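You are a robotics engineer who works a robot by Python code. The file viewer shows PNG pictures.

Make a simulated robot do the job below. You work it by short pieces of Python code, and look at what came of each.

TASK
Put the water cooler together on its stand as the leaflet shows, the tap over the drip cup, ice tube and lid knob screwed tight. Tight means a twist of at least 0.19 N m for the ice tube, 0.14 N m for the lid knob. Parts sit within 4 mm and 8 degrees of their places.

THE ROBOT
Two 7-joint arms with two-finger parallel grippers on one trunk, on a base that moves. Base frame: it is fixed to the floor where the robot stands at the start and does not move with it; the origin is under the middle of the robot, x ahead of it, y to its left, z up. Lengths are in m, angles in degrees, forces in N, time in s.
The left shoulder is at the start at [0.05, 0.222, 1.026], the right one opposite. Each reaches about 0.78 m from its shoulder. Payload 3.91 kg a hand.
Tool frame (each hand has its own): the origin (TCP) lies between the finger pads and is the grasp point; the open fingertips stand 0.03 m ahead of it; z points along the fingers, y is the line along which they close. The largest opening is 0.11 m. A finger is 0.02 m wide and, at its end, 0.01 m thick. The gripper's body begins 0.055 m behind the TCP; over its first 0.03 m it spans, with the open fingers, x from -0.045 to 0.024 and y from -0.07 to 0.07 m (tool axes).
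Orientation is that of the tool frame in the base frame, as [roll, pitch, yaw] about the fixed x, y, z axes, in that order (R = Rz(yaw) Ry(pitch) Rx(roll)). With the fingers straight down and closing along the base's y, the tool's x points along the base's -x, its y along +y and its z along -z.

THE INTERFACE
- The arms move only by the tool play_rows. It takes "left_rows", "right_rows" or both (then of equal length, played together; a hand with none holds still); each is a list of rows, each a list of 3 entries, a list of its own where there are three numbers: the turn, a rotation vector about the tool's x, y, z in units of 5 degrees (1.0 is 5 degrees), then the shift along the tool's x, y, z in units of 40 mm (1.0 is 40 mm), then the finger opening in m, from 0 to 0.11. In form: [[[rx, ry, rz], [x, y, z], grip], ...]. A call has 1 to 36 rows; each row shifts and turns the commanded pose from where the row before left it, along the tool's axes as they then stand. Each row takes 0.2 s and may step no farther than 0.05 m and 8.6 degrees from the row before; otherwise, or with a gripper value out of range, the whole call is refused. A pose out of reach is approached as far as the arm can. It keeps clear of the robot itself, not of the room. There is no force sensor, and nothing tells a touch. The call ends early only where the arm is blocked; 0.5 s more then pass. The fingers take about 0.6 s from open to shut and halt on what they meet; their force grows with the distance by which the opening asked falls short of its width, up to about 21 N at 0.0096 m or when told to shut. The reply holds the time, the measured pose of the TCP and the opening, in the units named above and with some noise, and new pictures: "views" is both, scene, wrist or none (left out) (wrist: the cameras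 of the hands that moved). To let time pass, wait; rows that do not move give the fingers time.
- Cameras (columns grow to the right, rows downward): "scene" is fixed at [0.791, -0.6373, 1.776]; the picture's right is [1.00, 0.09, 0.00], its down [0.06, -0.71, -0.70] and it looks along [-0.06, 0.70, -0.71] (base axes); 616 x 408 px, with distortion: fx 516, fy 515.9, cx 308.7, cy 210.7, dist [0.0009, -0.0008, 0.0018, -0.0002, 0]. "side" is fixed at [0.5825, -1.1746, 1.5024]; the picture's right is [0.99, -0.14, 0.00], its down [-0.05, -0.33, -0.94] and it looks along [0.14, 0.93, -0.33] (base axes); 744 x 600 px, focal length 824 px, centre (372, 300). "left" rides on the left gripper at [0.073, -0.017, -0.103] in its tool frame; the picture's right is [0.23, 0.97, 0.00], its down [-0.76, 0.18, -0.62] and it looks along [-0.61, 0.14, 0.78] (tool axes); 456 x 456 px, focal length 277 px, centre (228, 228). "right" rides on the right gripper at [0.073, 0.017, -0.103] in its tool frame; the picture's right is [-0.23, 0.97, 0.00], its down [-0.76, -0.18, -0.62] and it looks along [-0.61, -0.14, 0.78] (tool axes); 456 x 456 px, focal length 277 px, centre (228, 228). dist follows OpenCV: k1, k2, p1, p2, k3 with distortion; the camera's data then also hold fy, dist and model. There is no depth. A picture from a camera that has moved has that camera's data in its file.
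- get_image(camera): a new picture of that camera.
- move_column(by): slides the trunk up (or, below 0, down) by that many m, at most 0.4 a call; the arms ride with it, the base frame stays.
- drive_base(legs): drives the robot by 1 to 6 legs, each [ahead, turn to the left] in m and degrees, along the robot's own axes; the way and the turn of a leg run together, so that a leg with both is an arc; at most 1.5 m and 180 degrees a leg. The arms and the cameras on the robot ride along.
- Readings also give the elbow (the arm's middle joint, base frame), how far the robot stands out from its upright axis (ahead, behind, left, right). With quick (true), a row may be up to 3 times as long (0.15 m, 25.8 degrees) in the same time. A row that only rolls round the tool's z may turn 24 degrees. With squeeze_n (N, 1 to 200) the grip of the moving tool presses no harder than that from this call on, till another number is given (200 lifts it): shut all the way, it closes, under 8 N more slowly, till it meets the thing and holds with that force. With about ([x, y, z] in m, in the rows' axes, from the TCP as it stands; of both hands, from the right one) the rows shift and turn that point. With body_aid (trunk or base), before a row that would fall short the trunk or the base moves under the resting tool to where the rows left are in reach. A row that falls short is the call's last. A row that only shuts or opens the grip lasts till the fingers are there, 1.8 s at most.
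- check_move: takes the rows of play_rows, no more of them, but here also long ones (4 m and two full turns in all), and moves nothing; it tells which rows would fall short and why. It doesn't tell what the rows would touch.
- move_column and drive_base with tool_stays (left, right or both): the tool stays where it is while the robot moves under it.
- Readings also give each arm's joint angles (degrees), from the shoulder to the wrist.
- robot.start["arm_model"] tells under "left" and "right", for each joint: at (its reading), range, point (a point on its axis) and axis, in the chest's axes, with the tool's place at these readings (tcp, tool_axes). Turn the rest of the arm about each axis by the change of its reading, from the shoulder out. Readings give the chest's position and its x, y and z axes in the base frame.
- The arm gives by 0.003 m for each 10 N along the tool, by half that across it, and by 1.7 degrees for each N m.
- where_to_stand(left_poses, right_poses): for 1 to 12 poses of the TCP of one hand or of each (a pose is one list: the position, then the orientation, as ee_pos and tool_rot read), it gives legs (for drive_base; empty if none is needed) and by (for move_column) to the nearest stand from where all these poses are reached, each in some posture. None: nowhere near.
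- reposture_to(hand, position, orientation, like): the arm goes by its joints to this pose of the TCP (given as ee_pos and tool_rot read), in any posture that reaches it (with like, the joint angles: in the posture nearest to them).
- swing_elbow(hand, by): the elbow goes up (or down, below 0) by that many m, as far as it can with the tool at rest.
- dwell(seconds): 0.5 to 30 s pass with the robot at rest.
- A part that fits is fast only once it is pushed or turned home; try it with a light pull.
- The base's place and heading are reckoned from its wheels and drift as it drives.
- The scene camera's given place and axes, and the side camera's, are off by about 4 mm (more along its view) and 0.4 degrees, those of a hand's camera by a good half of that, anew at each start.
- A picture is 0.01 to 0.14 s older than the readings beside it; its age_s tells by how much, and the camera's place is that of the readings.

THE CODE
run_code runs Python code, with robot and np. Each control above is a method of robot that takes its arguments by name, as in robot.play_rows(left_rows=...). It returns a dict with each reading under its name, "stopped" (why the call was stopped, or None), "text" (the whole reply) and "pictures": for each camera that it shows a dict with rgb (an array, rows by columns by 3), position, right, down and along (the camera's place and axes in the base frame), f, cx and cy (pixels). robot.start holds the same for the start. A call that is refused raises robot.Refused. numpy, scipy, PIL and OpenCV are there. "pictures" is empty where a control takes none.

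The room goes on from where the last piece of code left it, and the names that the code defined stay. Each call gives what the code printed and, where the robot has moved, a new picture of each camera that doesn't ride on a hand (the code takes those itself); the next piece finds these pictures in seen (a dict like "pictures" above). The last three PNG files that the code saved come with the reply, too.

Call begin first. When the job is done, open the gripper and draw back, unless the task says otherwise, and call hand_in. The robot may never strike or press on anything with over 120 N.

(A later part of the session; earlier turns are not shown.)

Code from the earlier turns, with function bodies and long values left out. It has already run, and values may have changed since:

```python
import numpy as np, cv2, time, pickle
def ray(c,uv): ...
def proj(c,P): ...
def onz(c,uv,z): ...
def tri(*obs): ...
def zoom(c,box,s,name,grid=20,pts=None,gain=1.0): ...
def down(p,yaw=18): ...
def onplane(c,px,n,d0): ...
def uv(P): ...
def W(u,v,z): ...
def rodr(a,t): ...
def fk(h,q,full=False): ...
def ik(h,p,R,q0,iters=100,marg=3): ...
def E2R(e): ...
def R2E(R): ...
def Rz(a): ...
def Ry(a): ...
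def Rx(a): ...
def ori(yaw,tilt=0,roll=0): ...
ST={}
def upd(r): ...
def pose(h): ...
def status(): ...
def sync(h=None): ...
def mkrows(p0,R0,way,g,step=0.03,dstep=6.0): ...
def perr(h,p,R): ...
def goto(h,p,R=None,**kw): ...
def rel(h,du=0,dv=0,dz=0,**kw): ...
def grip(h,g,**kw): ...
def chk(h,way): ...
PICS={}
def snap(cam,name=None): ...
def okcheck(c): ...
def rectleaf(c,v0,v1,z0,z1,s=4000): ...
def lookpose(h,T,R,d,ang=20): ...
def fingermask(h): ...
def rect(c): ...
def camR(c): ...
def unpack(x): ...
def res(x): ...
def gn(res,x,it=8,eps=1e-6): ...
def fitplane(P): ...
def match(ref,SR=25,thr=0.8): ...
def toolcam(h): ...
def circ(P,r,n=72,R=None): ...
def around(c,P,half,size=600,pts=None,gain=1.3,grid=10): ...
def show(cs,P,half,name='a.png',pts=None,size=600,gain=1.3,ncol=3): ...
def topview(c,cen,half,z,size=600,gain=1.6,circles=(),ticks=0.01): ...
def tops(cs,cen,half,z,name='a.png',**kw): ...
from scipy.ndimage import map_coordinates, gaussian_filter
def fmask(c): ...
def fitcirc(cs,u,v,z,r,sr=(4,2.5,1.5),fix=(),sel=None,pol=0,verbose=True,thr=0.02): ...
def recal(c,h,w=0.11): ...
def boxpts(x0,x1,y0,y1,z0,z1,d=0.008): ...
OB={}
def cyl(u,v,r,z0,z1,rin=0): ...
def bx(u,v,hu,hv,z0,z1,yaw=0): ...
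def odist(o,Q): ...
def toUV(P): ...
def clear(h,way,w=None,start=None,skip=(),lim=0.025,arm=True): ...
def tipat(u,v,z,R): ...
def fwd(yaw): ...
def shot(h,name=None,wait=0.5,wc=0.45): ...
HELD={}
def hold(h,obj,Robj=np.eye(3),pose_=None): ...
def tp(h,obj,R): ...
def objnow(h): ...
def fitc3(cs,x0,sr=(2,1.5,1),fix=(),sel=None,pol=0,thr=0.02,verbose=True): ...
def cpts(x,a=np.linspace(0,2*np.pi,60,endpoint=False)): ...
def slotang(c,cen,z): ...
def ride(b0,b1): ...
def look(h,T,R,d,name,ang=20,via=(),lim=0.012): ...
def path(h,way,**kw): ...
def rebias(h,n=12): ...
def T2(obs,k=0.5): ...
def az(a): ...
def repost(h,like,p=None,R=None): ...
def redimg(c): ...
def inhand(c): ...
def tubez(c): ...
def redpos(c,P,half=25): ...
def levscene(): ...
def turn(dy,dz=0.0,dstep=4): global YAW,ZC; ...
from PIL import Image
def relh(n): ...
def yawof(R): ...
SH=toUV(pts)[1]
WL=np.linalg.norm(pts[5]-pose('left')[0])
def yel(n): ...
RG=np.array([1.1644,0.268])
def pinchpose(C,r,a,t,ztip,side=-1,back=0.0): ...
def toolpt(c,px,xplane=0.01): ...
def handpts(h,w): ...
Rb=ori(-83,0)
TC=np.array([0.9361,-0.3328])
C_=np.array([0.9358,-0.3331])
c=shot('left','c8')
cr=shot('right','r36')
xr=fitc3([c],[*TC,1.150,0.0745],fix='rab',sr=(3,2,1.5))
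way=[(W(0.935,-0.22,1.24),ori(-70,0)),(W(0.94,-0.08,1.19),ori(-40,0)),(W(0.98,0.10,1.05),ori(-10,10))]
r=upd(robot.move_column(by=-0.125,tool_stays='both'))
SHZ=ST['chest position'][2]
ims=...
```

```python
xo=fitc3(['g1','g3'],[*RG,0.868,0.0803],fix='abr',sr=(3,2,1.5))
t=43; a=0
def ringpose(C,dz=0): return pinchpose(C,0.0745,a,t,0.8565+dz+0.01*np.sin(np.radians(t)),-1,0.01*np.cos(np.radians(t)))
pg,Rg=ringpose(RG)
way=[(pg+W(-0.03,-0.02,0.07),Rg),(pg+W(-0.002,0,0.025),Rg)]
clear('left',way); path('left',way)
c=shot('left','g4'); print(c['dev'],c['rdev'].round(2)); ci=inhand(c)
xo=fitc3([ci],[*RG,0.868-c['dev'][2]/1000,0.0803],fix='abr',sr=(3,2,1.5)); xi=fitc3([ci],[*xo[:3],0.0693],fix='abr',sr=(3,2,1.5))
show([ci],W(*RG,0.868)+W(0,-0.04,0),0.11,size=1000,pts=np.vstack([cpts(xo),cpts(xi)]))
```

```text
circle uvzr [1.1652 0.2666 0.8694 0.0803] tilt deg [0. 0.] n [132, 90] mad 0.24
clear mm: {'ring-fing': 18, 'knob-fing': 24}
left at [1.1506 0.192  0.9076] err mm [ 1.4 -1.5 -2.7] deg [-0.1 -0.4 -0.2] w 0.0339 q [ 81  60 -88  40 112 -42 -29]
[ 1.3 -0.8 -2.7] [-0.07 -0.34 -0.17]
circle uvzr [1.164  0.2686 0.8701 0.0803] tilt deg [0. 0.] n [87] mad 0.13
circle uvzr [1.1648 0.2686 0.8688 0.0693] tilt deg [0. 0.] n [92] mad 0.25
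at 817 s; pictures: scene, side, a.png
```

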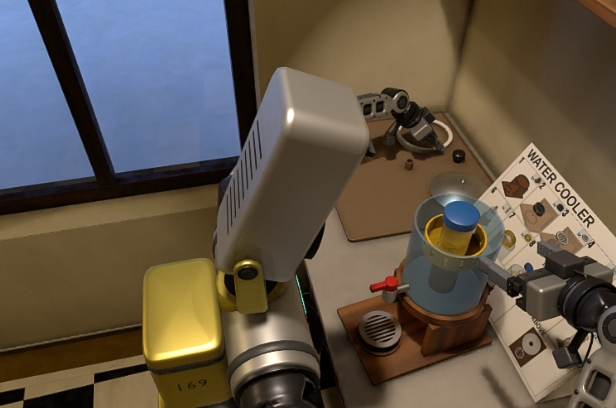

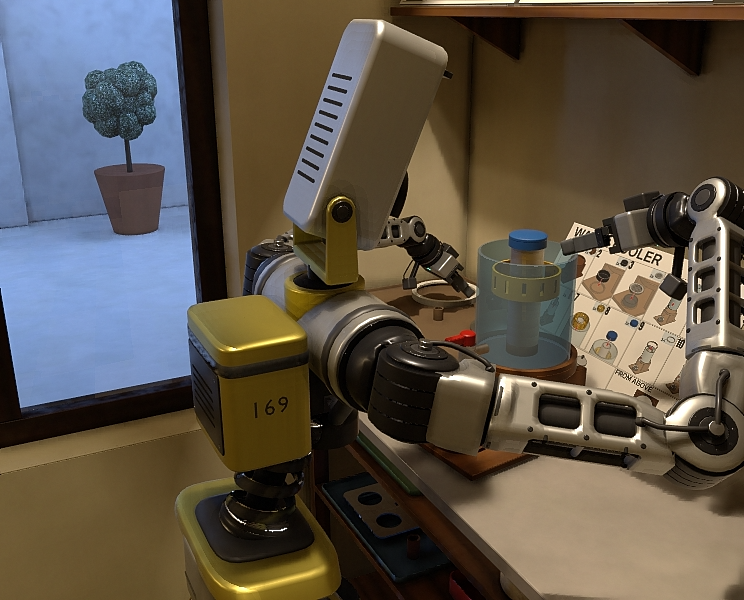

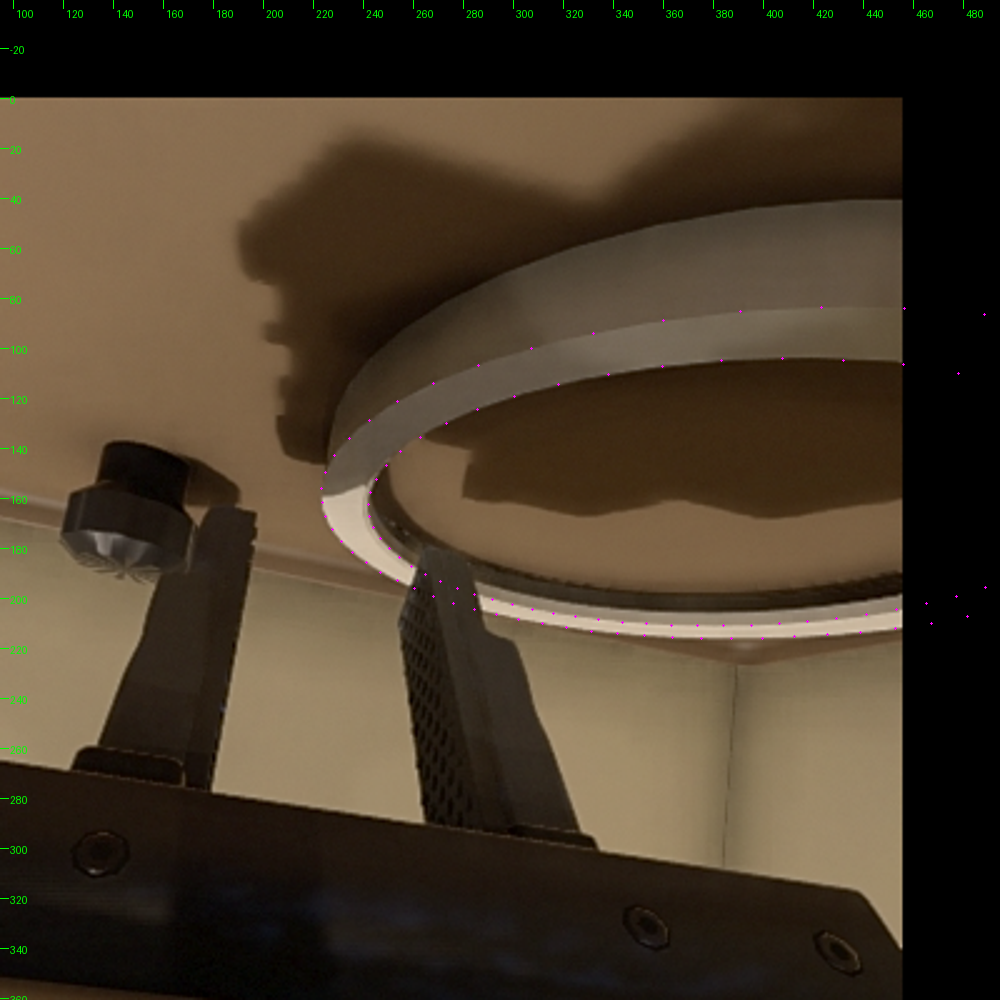

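```python
RGc=np.array([1.1642,0.2686]); dz=0.0015
pg,Rg=ringpose(RGc,dz)
path('left',[(pg,Rg)],step=0.005)
c=shot('left','g5'); print(c['dev']); xo=fitc3([inhand(c)],[*RGc,0.8695,0.0803],fix='abr',sr=(3,2,1.5))
grip('left',0.0,squeeze_n=12)
c=shot('left','g6'); print(c['dev']); xo=fitc3([inhand(c)],[*xo[:3],0.0803],fix='r',sr=(3,2,1.5))
rel('left',0,0,0.01)
c=shot('left','g7'); print(c['dev']); xo=fitc3([inhand(c)],[*(xo[:3]+[0,0,0.01]),0.0803,*xo[4:]],fix='r',sr=(3,2,1.5))
ims=[np.array(Image.fromarray((255*(PICS[n]['rgb']/255.)**0.75).astype(np.uint8)[60:300,156:]).resize((600,480),Image.LANCZOS)) for n in ('g5','g6','g7')]
Image.fromarray(np.hstack(ims)).save('a.png')
```

```text
left at [1.1528 0.193  0.8861] err mm [ 1.8 -1.1 -0.7] deg [-0.1 -0.4 -0.2] w 0.0339 q [ 77  57 -87  37 114 -41 -32]
[ 1.7 -1.2 -1.7]
circle uvzr [1.1637 0.2688 0.8693 0.0803] tilt deg [0. 0.] n [83] mad 0.14
left width 0.0104
[ 1.7 -1.2 -1.6]
circle uvzr [1.1646 0.2688 0.8697 0.0803] tilt deg [-0.3  0.2] n [60] mad 0.12
left at [1.1519 0.1918 0.8961] err mm [ 0.9 -2.3 -0.7] deg [-0.1 -0.3 -0.1] w 0.0104 q [ 81  58 -93  38 117 -41 -31]
[ 1.6 -1.4 -1.2]
circle uvzr [1.1645 0.269  0.8797 0.0803] tilt deg [-0.2  0.1] n [60] mad 0.12
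at 822 s; pictures: scene, side, a.png
```

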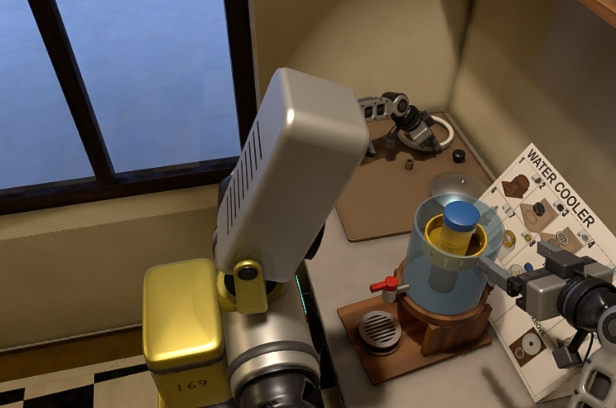

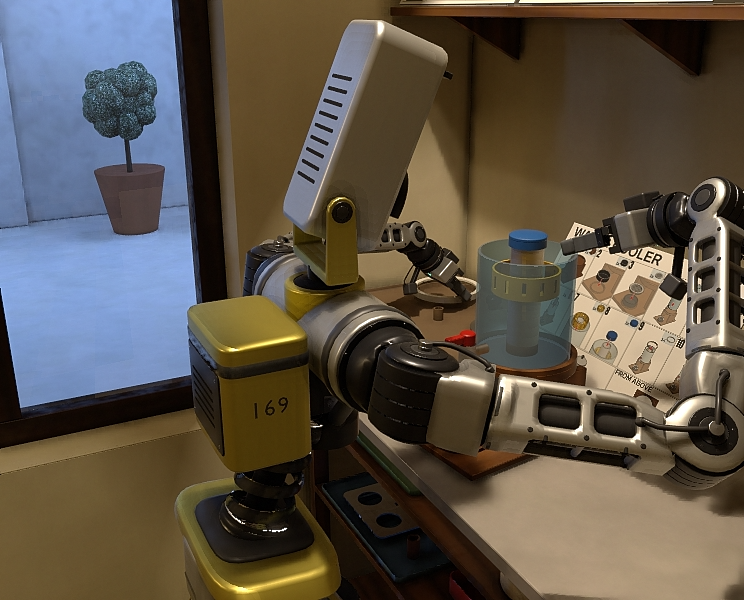

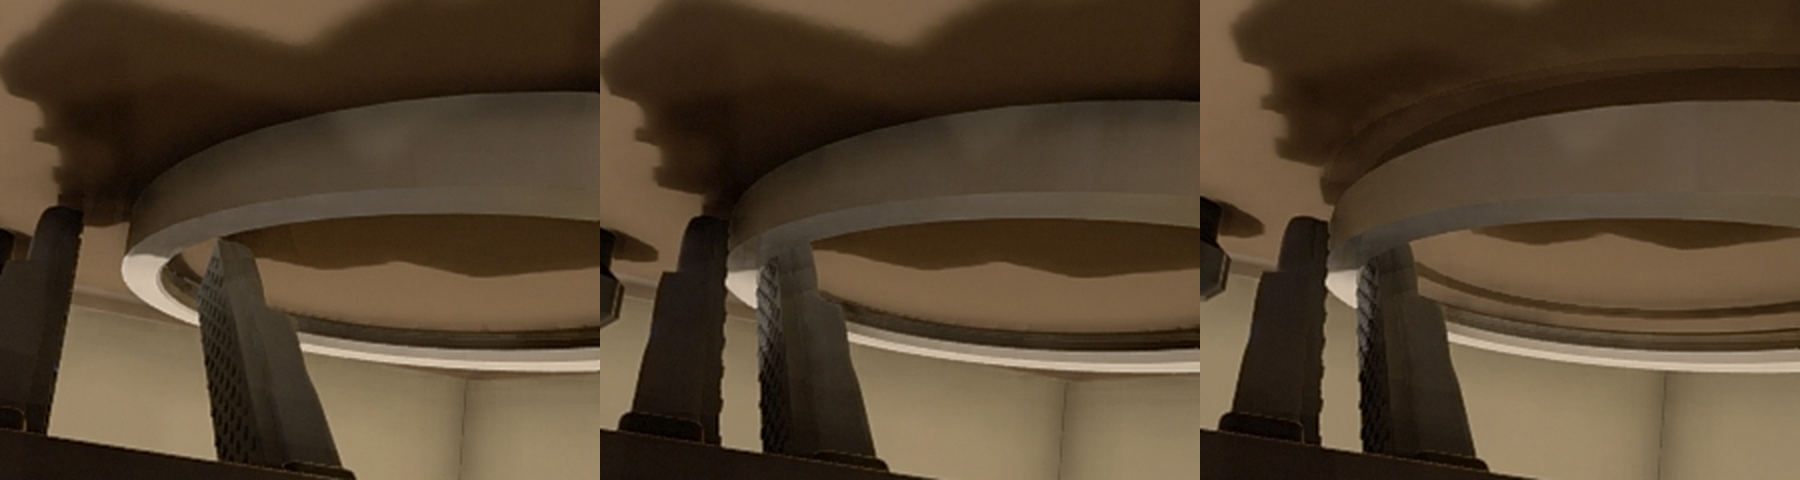

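```python
hold('left',W(1.1645,0.269,0.8797)); print(HELD['left'][0])   # point = centre of ring top
del OB['ring']
look('right',W(*TC,1.15),ori(92,68),0.345,'r37',ang=22)
way=[tp('left',W(1.13,0.25,0.94),Rg),tp('left',W(1.06,0.12,1.08),Rg),tp('left',W(1.02,-0.02,1.21),Rg),tp('left',W(1.0,-0.2,1.215),Rg),tp('left',W(*TC,1.215),Rg),tp('left',W(*TC,1.18),Rg)]
clear('left',way); print(chk('left',way)['text'])
```

```text
[0.0018 0.0749 0.0216]
clear mm: {}
right at [ 0.9617 -0.5535  1.179 ] err mm [ 0.9  0.7 -0.1] deg [ 0.1 -0.   0.1] w 0.0897 q [ 69  48 -29  95 129 -86 -38]
clear mm: {'tank-fing': 18, 'tray-fing': 24}
22 every row is in reach
every row is in reach
at 824 s; pictures: scene, side
```

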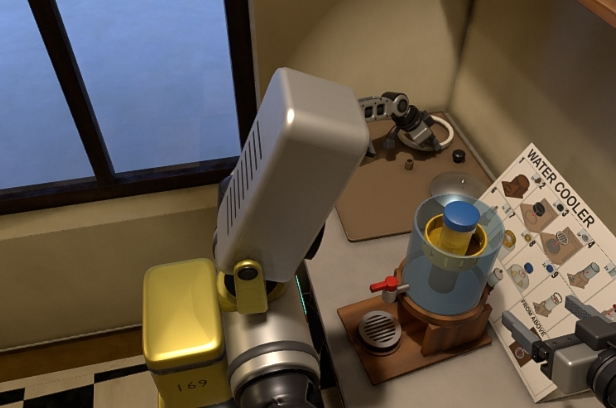

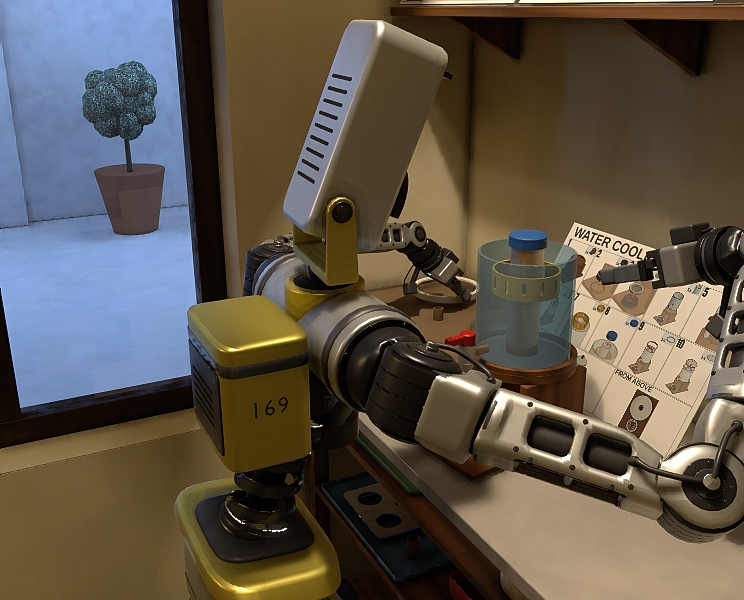

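```python
path('left',way[:2],step=0.025)
r=upd(robot.move_column(by=0.12,tool_stays='both')); print(r['stopped'])
clear('left',way[2:5]); path('left',way[2:5],step=0.03); status()
```

```text
left at [1.0457 0.0462 1.0959] err mm [-0.8  1.1 -1.2] deg [-0.  -0.3 -0. ] w 0.0104 q [108  80 -87 100  82 -69  21]
None
clear mm: {}
left at [ 0.9226 -0.4064  1.2322] err mm [-0.   1.3  0.1] deg [-0.1 -0.2  0.1] w 0.0103 q [120  12 -86 116  78 -97 103]
t 833.4 base uv [ 0.5384 -0.3889] hd -0.2 chest z 1.2319 out [0.488, 0.293, 0.322, 0.528]
left uvz [ 0.9226 -0.4064  1.2322] z [ 0.685 -0.001 -0.729] y [-0.001  1.    -0.003] w 0.0103 q [119.6, 12.4, -86.0, 115.9, 78.5, -96.8, 102.8] elb [ 0.846 -0.121  1.377]
right uvz [ 0.9622 -0.5533  1.1798] z [-0.036  0.927 -0.375] y [-0.999 -0.038 -0.   ] w 0.0897 q [49.0, 53.3, -29.7, 101.6, 126.7, -77.8, -53.1] elb [ 0.732 -0.845  1.123]
at 833 s; pictures: scene, side
```

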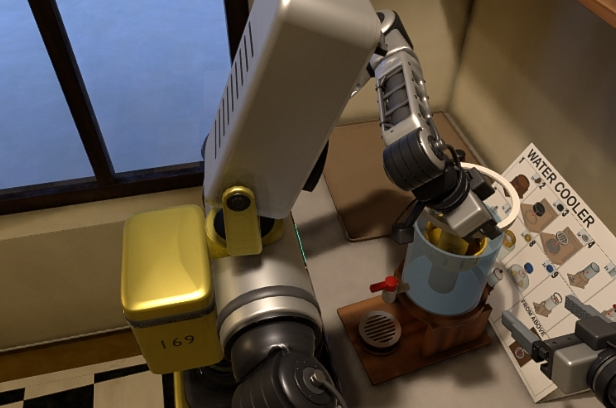

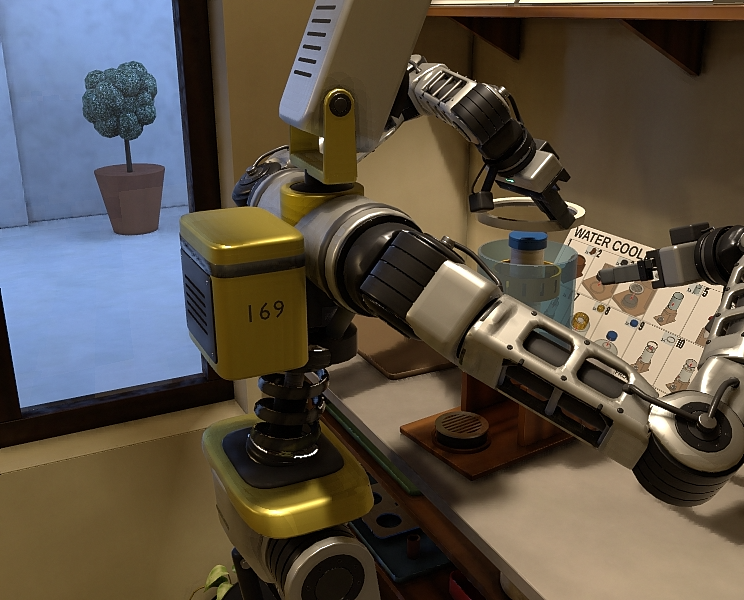

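```python
C_=np.array([0.9357,-0.3328])
path('left',[tp('left',W(*C_,1.176),Rg)],step=0.01)
c=shot('left','g8'); ci=inhand(c); print(c['dev'],c['rdev'].round(2))
xo=fitc3([ci],[*C_,1.176,0.0803],fix='r',sr=(3,2,1.5))
xr=fitc3([ci],[*TC,1.150-c['dev'][2]/1000,0.0745],fix='rab',sr=(3,2,1.5))
cr=shot('right','r38')
show([cr],W(*TC,1.16),0.10,size=1100,name='b.png',pts=np.vstack([cpts([*TC,1.15,0.0745]),cpts([*C_,1.176,0.0803])]))
zoom(ci,(156,20,456,290),4,None,grid=20,pts=proj(ci,np.vstack([cpts(xo),cpts(xr)])),gain=1.4).save('a.png')
```

```text
left at [ 0.9227 -0.4054  1.1925] err mm [ 0.4  2.3 -0.6] deg [-0.1 -0.4 -0.2] w 0.0103 q [117  12 -90 119  74 -94 107]
[-0.3  2.1 -0.3] [-0.09 -0.28 -0.07]
circle uvzr [ 0.9363 -0.3327  1.1761  0.0803] tilt deg [-0.2  0.1] n [60] mad 0.11
circle uvzr [ 0.9478 -0.3314  1.1476  0.0745] tilt deg [0. 0.] n [58] mad 0.44
at 836 s; pictures: scene, side, b.png, a.png
```

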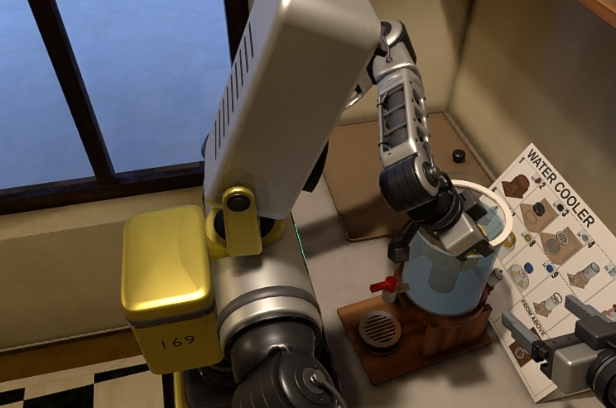

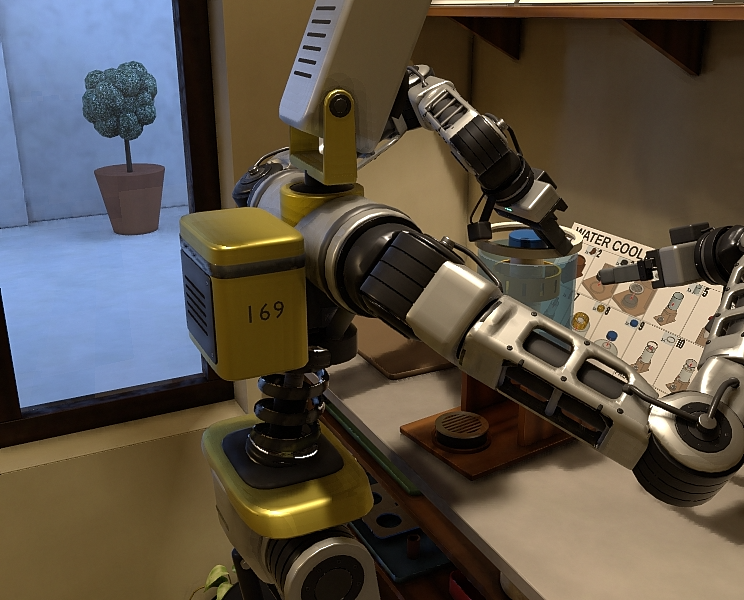

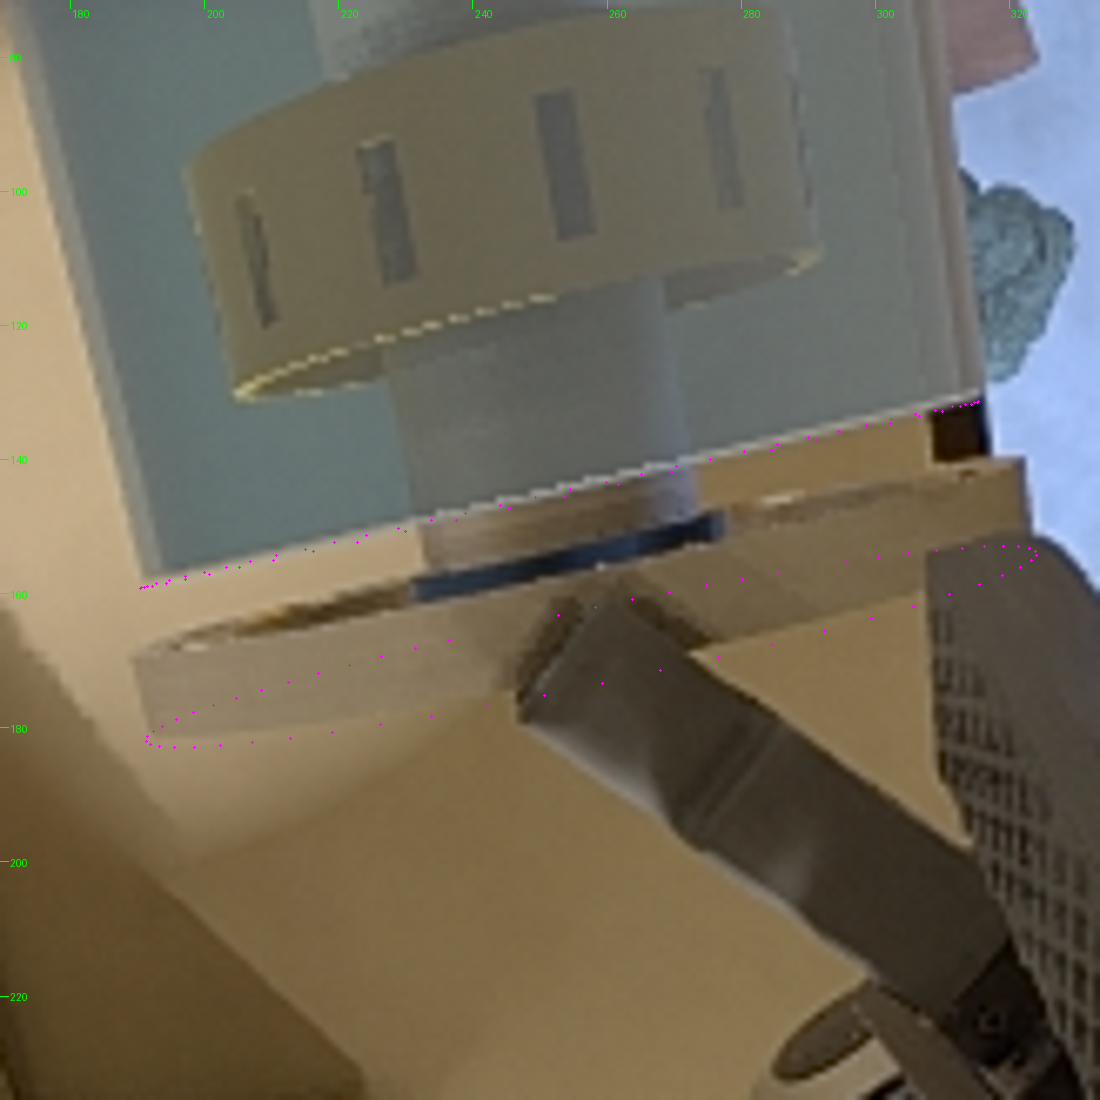

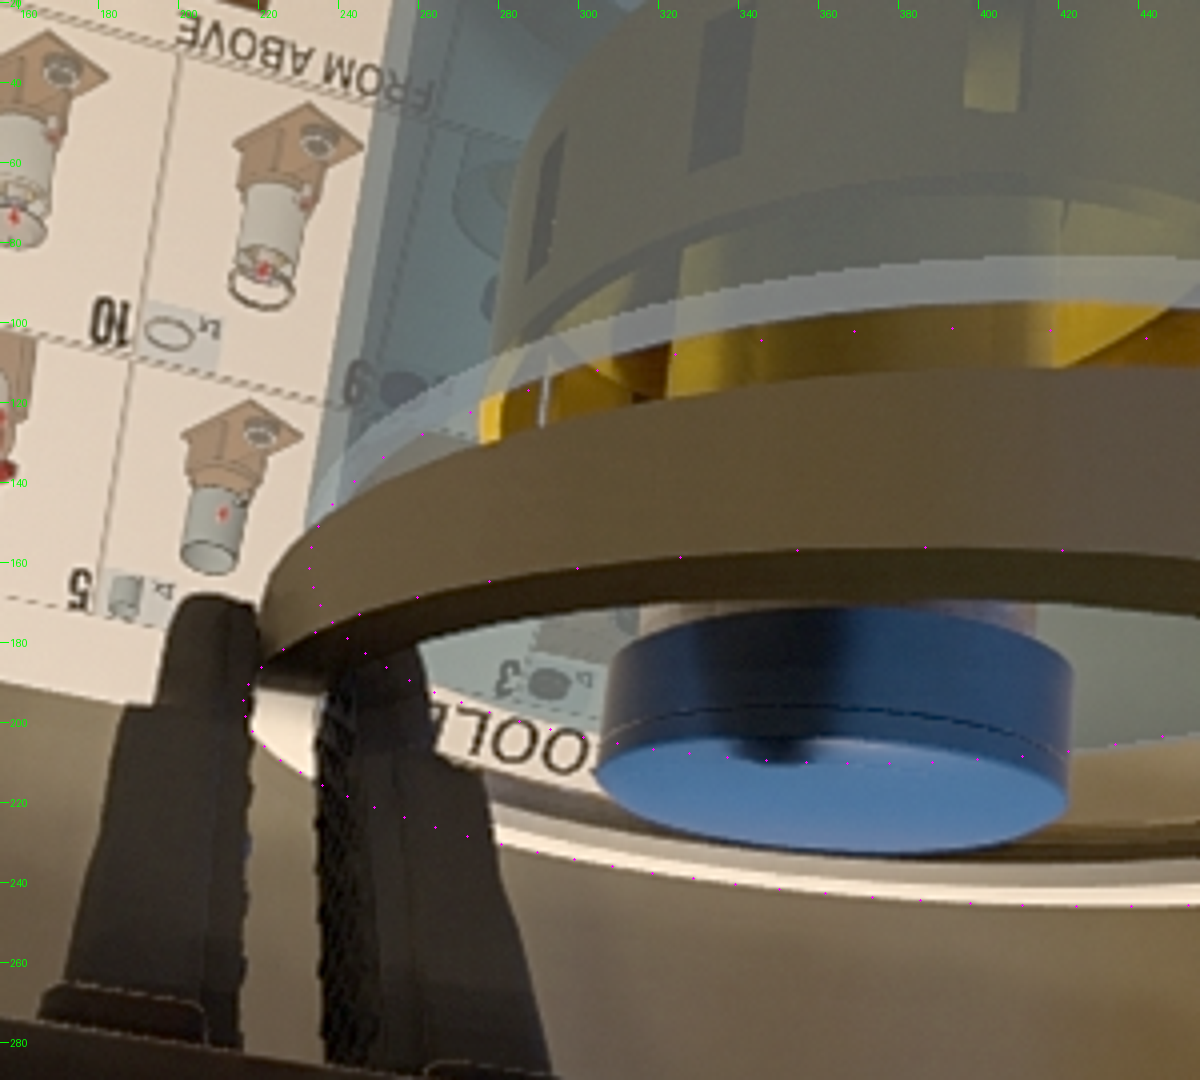

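```python
def silh(c,C,r,z0,z1,sr=0.004,sides=(-1,1),verbose=True,prof=False):
    """lateral offsets (m) of a vertical cylinder's outline; returns n (uv unit vector across the view), offsets along n"""
    g=gaussian_filter(np.log(c['rgb'].astype(float)+15),(0.5,0.5,0)); cu=uv(c['position']); d=np.asarray(C)-cu[:2]; D=np.linalg.norm(d); d/=D; n=np.array([-d[1],d[0]]); out=[]; P=[]
    for s in sides:
        al=np.arcsin(r/D); t=d*np.cos(al)+s*n*np.sin(al); nn=np.array([-t[1],t[0]]); q=cu[:2]+t*np.sqrt(D*D-r*r)
        ts=np.arange(-sr,sr,0.0001); zs=np.linspace(z0,z1,15)
        pts=np.array([[W(*(q+nn*tt),z_) for tt in ts] for z_ in zs]); px=proj(c,pts)
        pr=np.array([map_coordinates(g[...,k],[px[...,1],px[...,0]],order=3,mode='nearest').mean(0) for k in range(3)])
        gs=np.linalg.norm(np.gradient(pr,axis=1),axis=0); out.append(ts[gs.argmax()]); P.append(gs)
    if verbose: print('across',n.round(2),'edges mm',(np.array(out)*1000).round(1),'mean',round(np.mean(out)*1000,2))
    return (n,np.array(out),P) if prof else (n,np.array(out))
silh(cr,TC,0.0745,1.128,1.145,sr=0.0025); silh(cr,TC,0.0803,1.164,1.172); silh(cr,TC,0.0248,1.151,1.157)
silh(ci,TC,0.0291,1.162,1.171); silh(ci,TC,0.0745,1.12,1.145,sides=(-1,)); silh(ci,C_,0.0803,1.164,1.174,sides=(-1,))
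xk=fitc3([ci],[TC[0],TC[1]-0.002,1.1745,0.0291],fix='rab',sr=(3,2,1.5))
xr=fitc3([ci],[TC[0],TC[1]-0.002,1.1505,0.0745],fix='rab',sr=(3,2,1.5))
xr2=fitc3([ci],[*xk[:2],xk[2]-0.024,0.0745],fix='rab',sr=(2,1.5))
zoom(ci,(156,20,456,290),4,None,grid=20,pts=proj(ci,np.vstack([cpts(xk),cpts(xr2)])),gain=1.4).save('a.png')
```

```text
across [-1.   -0.03] edges mm [ 0.8 -2.5] mean -0.85
across [-1.   -0.03] edges mm [1.1 0.2] mean 0.65
across [-1.   -0.03] edges mm [1.2 2. ] mean 1.6
across [-0.56  0.83] edges mm [-0.6 -1.1] mean -0.85
across [-0.56  0.83] edges mm [-1.6] mean -1.6
across [-0.56  0.83] edges mm [1.] mean 1.0
circle uvzr [ 0.9296 -0.3395  1.1784  0.0291] tilt deg [0. 0.] n [149] mad 0.56
circle uvzr [ 0.9362 -0.3346  1.1496  0.0745] tilt deg [0. 0.] n [73] mad 0.26
circle uvzr [ 0.9339 -0.3393  1.1523  0.0745] tilt deg [0. 0.] n [35] mad 0.47
at 836 s; pictures: a.png
```

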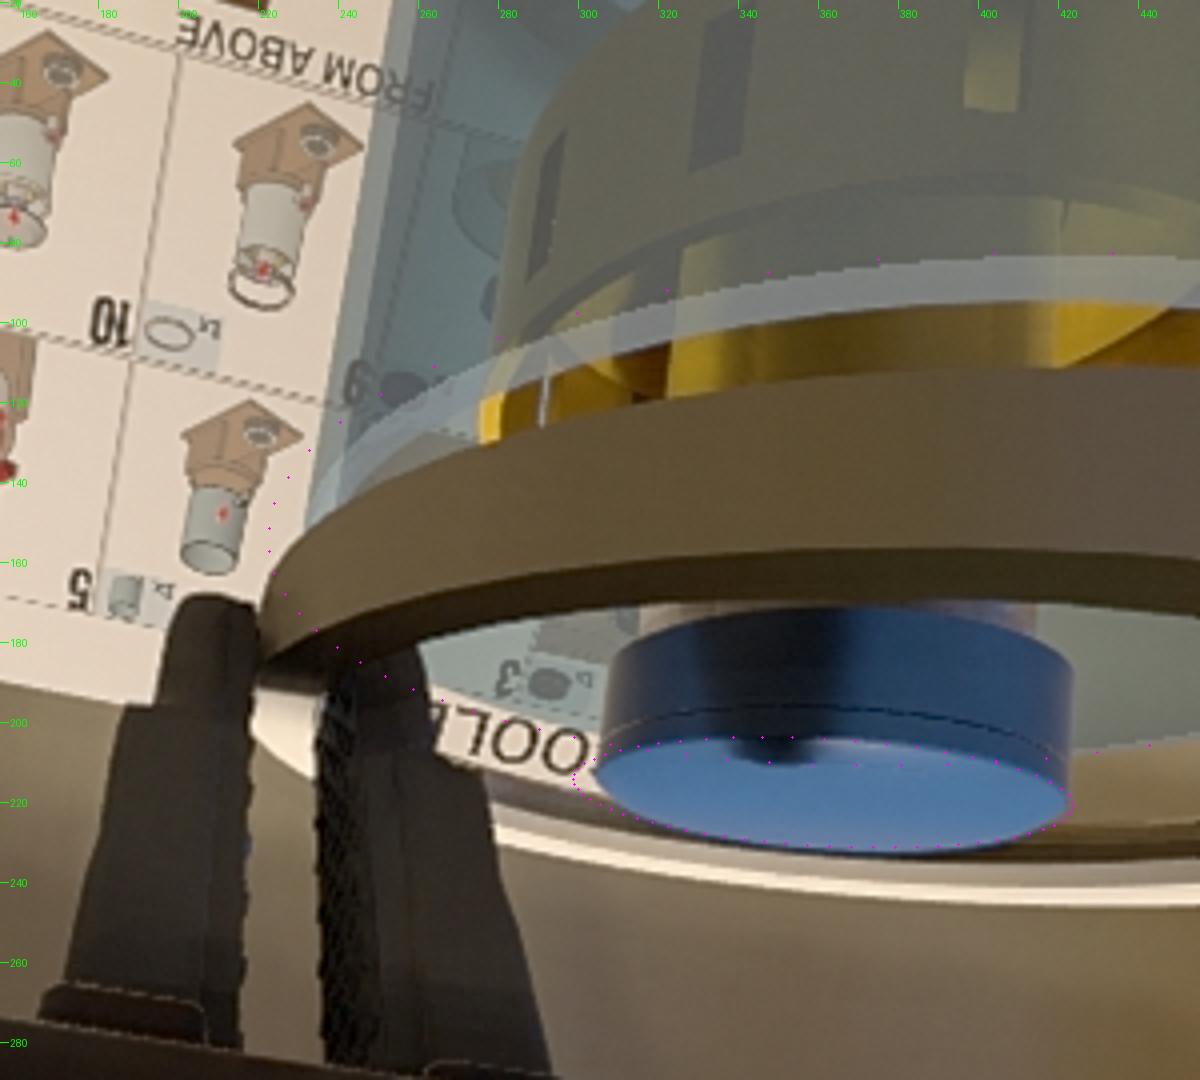

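```python
C_=np.array([0.9354,-0.3348])
outr=[];out=[]
for z in (1.167,1.161,1.157):
    path('left',[tp('left',W(*C_,z),Rg)],step=0.003,verbose=False)
    c=shot('left','g9'); ci=inhand(c); out.append(ci); print(z,c['dev'],c['rdev'].round(2))
    xo=fitc3([ci],[C_[0]+0.0006,C_[1],z,0.0803],fix='r',sr=(2,1.5))
    silh(ci,C_,0.0745,1.12,1.14,sides=(-1,))
    cr=shot('right','r38'); outr.append(cr)
    silh(cr,TC,0.0803,z-0.012,z-0.003,sr=0.003); silh(cr,TC,0.0248,1.13,1.14,sr=0.003)
    if c['dev'][2]>2 or abs(xo[5])>0.02: break
show(outr,W(*TC,1.155),0.10,size=640,name='b.png')
Image.fromarray(np.hstack([np.array(zoom(o,(176,60,456,290),2.3,None,grid=20,gain=1.4)) for o in out])).save('a.png')
```

```text
1.167 [ 0.3  1.2 -0.2] [-0.11 -0.29 -0.06]
circle uvzr [ 0.9363 -0.3347  1.167   0.0803] tilt deg [-0.1  0.1] n [41] mad 0.12
across [-0.56  0.83] edges mm [0.8] mean 0.8
across [-1.   -0.03] edges mm [0.9 1.2] mean 1.05
across [-1.   -0.03] edges mm [1.3 1.6] mean 1.45
1.161 [ 0.5  1.4 -0.3] [-0.03 -0.26 -0.13]
circle uvzr [ 0.94   -0.3346  1.1594  0.0803] tilt deg [-0.5 -0.2] n [44] mad 0.14
across [-0.56  0.83] edges mm [0.7] mean 0.7
across [-1.   -0.03] edges mm [0.6 0.8] mean 0.7
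across [-1.   -0.03] edges mm [1.1 1.5] mean 1.3
1.157 [-0.   1.8 -1.1] [-0.02 -0.22 -0.19]
circle uvzr [ 0.9301 -0.3358  1.159   0.0803] tilt deg [-1.5  0.3] n [40] mad 0.29
across [-0.56  0.83] edges mm [0.6] mean 0.6
across [-1.   -0.03] edges mm [0.6 0.8] mean 0.7
across [-1.   -0.03] edges mm [1.  1.5] mean 1.25
at 841 s; pictures: scene, side, b.png, a.png
```

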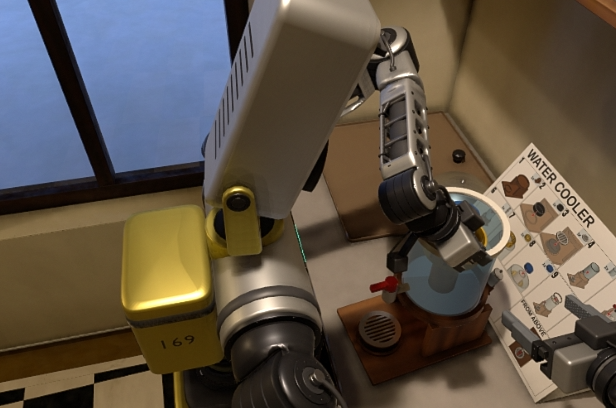

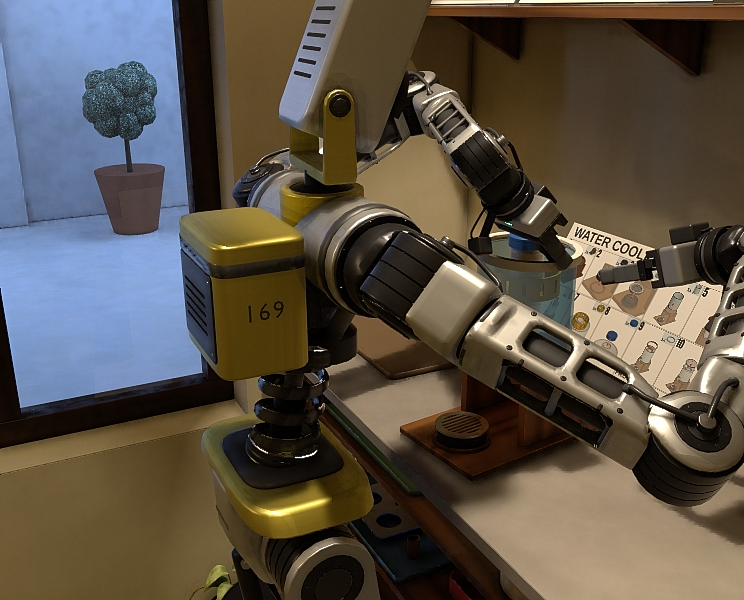

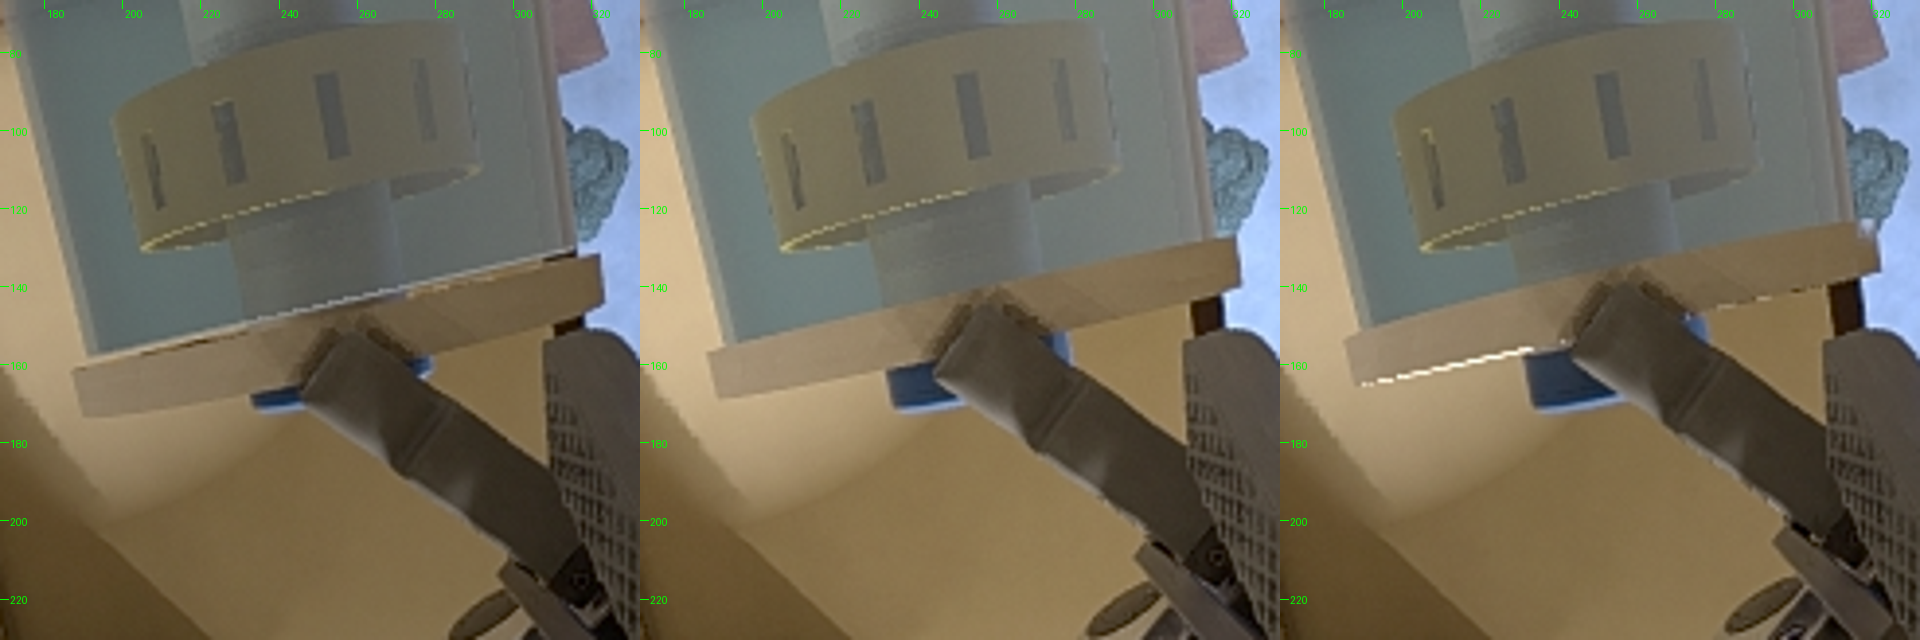

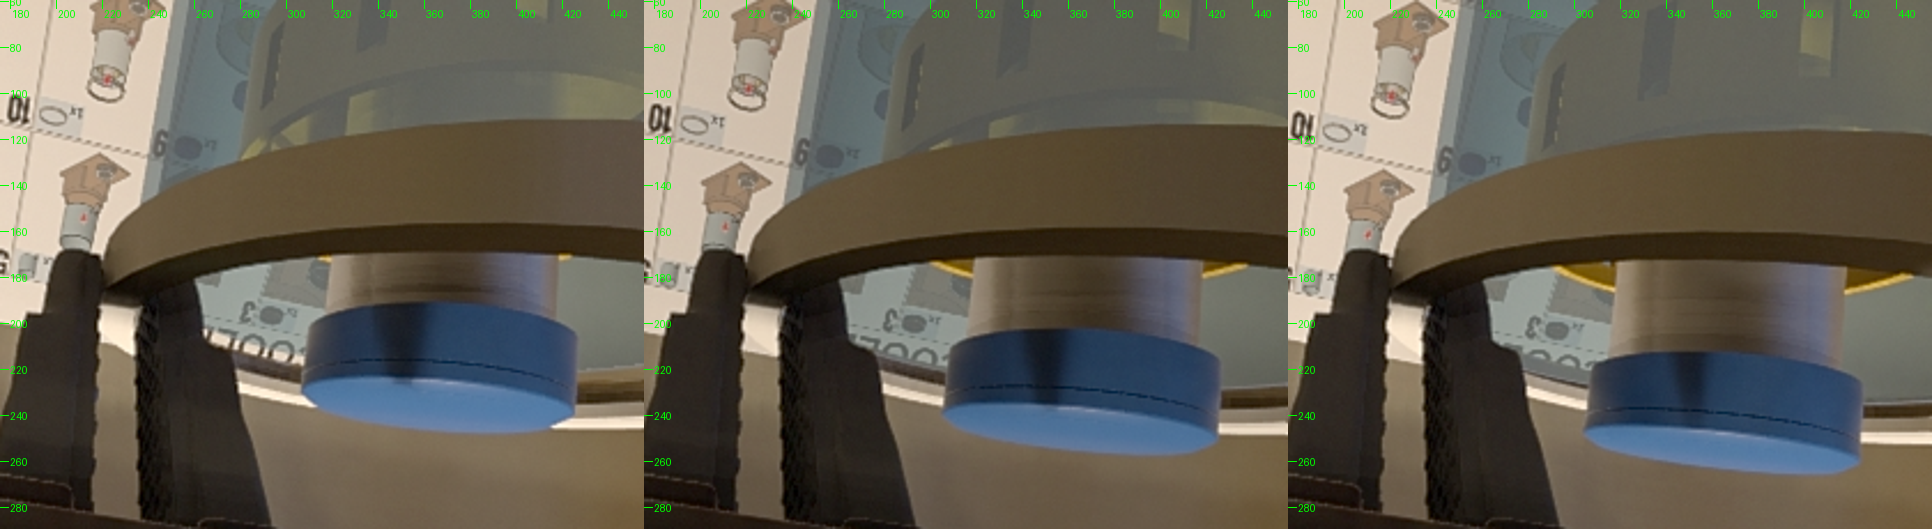

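```python
C_=np.array([0.9347,-0.3345])
outr=[];out=[]
for z in (1.1555,1.154,1.153):
    path('left',[tp('left',W(*C_,z),Rg)],step=0.003,verbose=False)
    c=shot('left','g9'); ci=inhand(c); out.append(ci); print(z,c['dev'],c['rdev'].round(2))
    cr=shot('right','r38'); outr.append(cr)
    silh(cr,TC,0.0803,z-0.012,z-0.003,sr=0.003); silh(cr,TC,0.0248,1.125,1.135,sr=0.003)
    if c['dev'][2]>2: break
show(outr,W(*TC,1.155),0.10,size=640,name='b.png',pts=cpts([*TC,1.15,0.0803]))
Image.fromarray(np.hstack([np.array(zoom(o,(176,60,456,290),2.3,None,grid=20,gain=1.4)) for o in out])).save('a.png')
```

```text
1.1555 [-0.6  0.9 -0.2] [-0.12 -0.39 -0.28]
across [-1.   -0.03] edges mm [1.2 1.5] mean 1.35
across [-1.   -0.03] edges mm [1.  1.3] mean 1.15
1.154 [-0.3  1.3  1.1] [-0.1  -0.61 -0.26]
across [-1.   -0.03] edges mm [1.3 1.9] mean 1.6
across [-1.   -0.03] edges mm [1.2 1.5] mean 1.35
1.153 [-0.2  1.3  2. ] [-0.12 -0.68 -0.23]
across [-1.   -0.03] edges mm [1.  2.4] mean 1.7
across [-1.   -0.03] edges mm [ 1.3 -2. ] mean -0.35
at 846 s; pictures: scene, side, b.png, a.png
```

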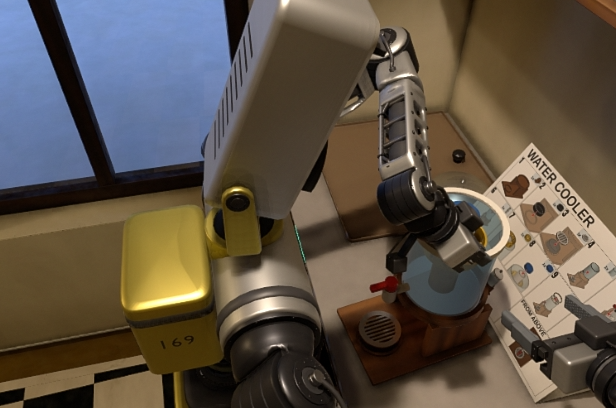

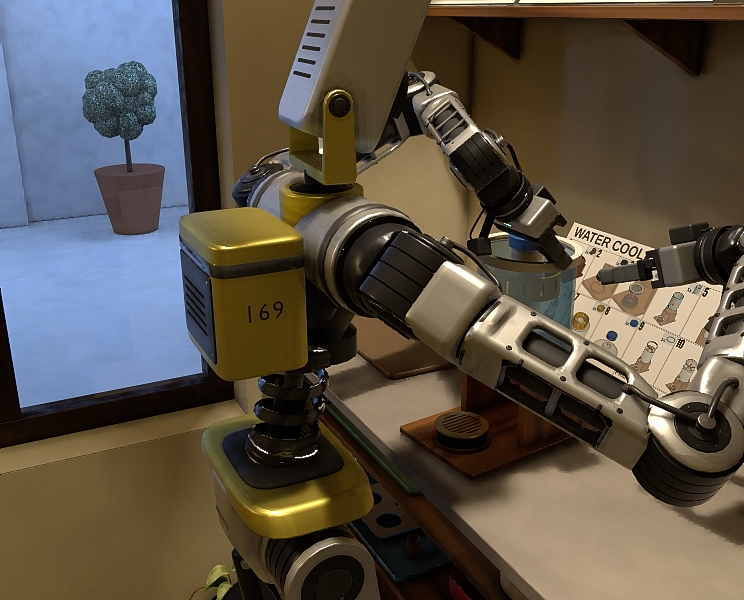

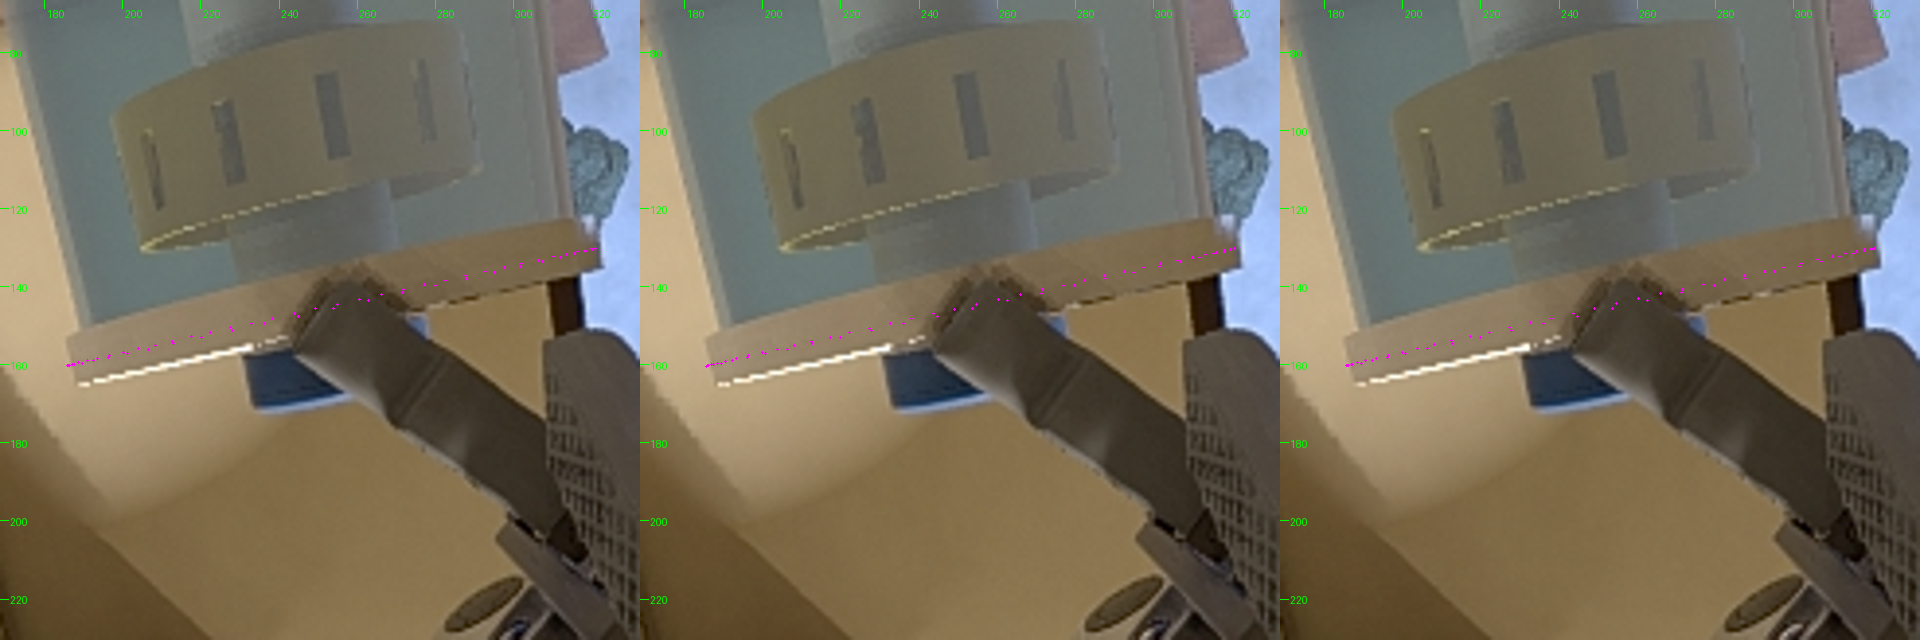

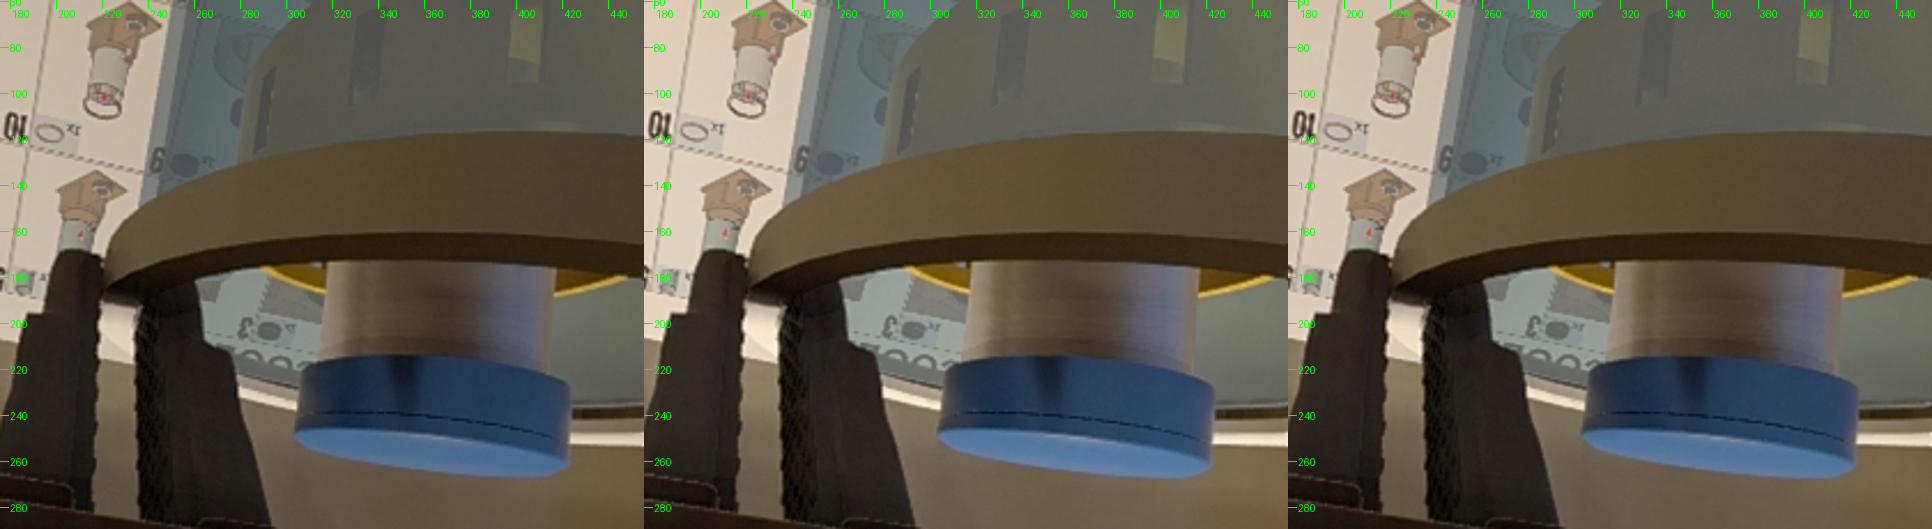

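```python
for n,z0 in (('g4',0.8701),('g5',0.8693),('g7',0.8797),('g8',1.1761)):
    ci=inhand(PICS[n]); C=np.array([1.164,0.2687]) if n!='g8' else np.array([0.9363,-0.3327])
    cu=uv(ci['position']); az_=np.arctan2(C[1]-cu[1],C[0]-cu[0])
    g=gaussian_filter(ci['rgb'].astype(float).mean(2),0.4); zs=np.arange(0.003,-0.02,-0.0005); pr=0
    for da in np.radians(np.arange(-25,-5,2)):
        q=C+0.0693*np.array([np.cos(az_+da),np.sin(az_+da)]); px=proj(ci,np.array([W(*q,z0+z_) for z_ in zs])); pr=pr+map_coordinates(g,[px[:,1],px[:,0]],order=3)/10
    print(n,' '.join('%.1f:%d'%(z_*1000,p_) for z_,p_ in list(zip(zs,pr))[::2]))
zoom(inhand(PICS['g7']),(290,205,400,255),12,None,grid=10,gain=1.8).save('a.png')
```

```text
g4 3.0:82 2.0:170 1.0:169 0.0:173 -1.0:157 -2.0:105 -3.0:106 -4.0:110 -5.0:95 -6.0:30 -7.0:22 -8.0:25 -9.0:26 -10.0:27 -11.0:20 -12.0:30 -13.0:46 -14.0:54 -15.0:59 -16.0:65 -17.0:68 -18.0:71 -19.0:73
g5 3.0:75 2.0:82 1.0:163 0.0:172 -1.0:167 -2.0:111 -3.0:107 -4.0:110 -5.0:108 -6.0:38 -7.0:20 -8.0:23 -9.0:25 -10.0:26 -11.0:26 -12.0:22 -13.0:44 -14.0:56 -15.0:60 -16.0:65 -17.0:71 -18.0:73 -19.0:75
g7 3.0:82 2.0:94 1.0:164 0.0:169 -1.0:159 -2.0:115 -3.0:117 -4.0:121 -5.0:108 -6.0:39 -7.0:33 -8.0:35 -9.0:43 -10.0:50 -11.0:49 -12.0:29 -13.0:49 -14.0:55 -15.0:58 -16.0:60 -17.0:63 -18.0:48 -19.0:33
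g8 3.0:73 2.0:86 1.0:201 0.0:221 -1.0:213 -2.0:145 -3.0:138 -4.0:141 -5.0:141 -6.0:56 -7.0:38 -8.0:79 -9.0:95 -10.0:97 -11.0:94 -12.0:93 -13.0:92 -14.0:91 -15.0:90 -16.0:89 -17.0:88 -18.0:87 -19.0:86
at 846 s; pictures: a.png
```

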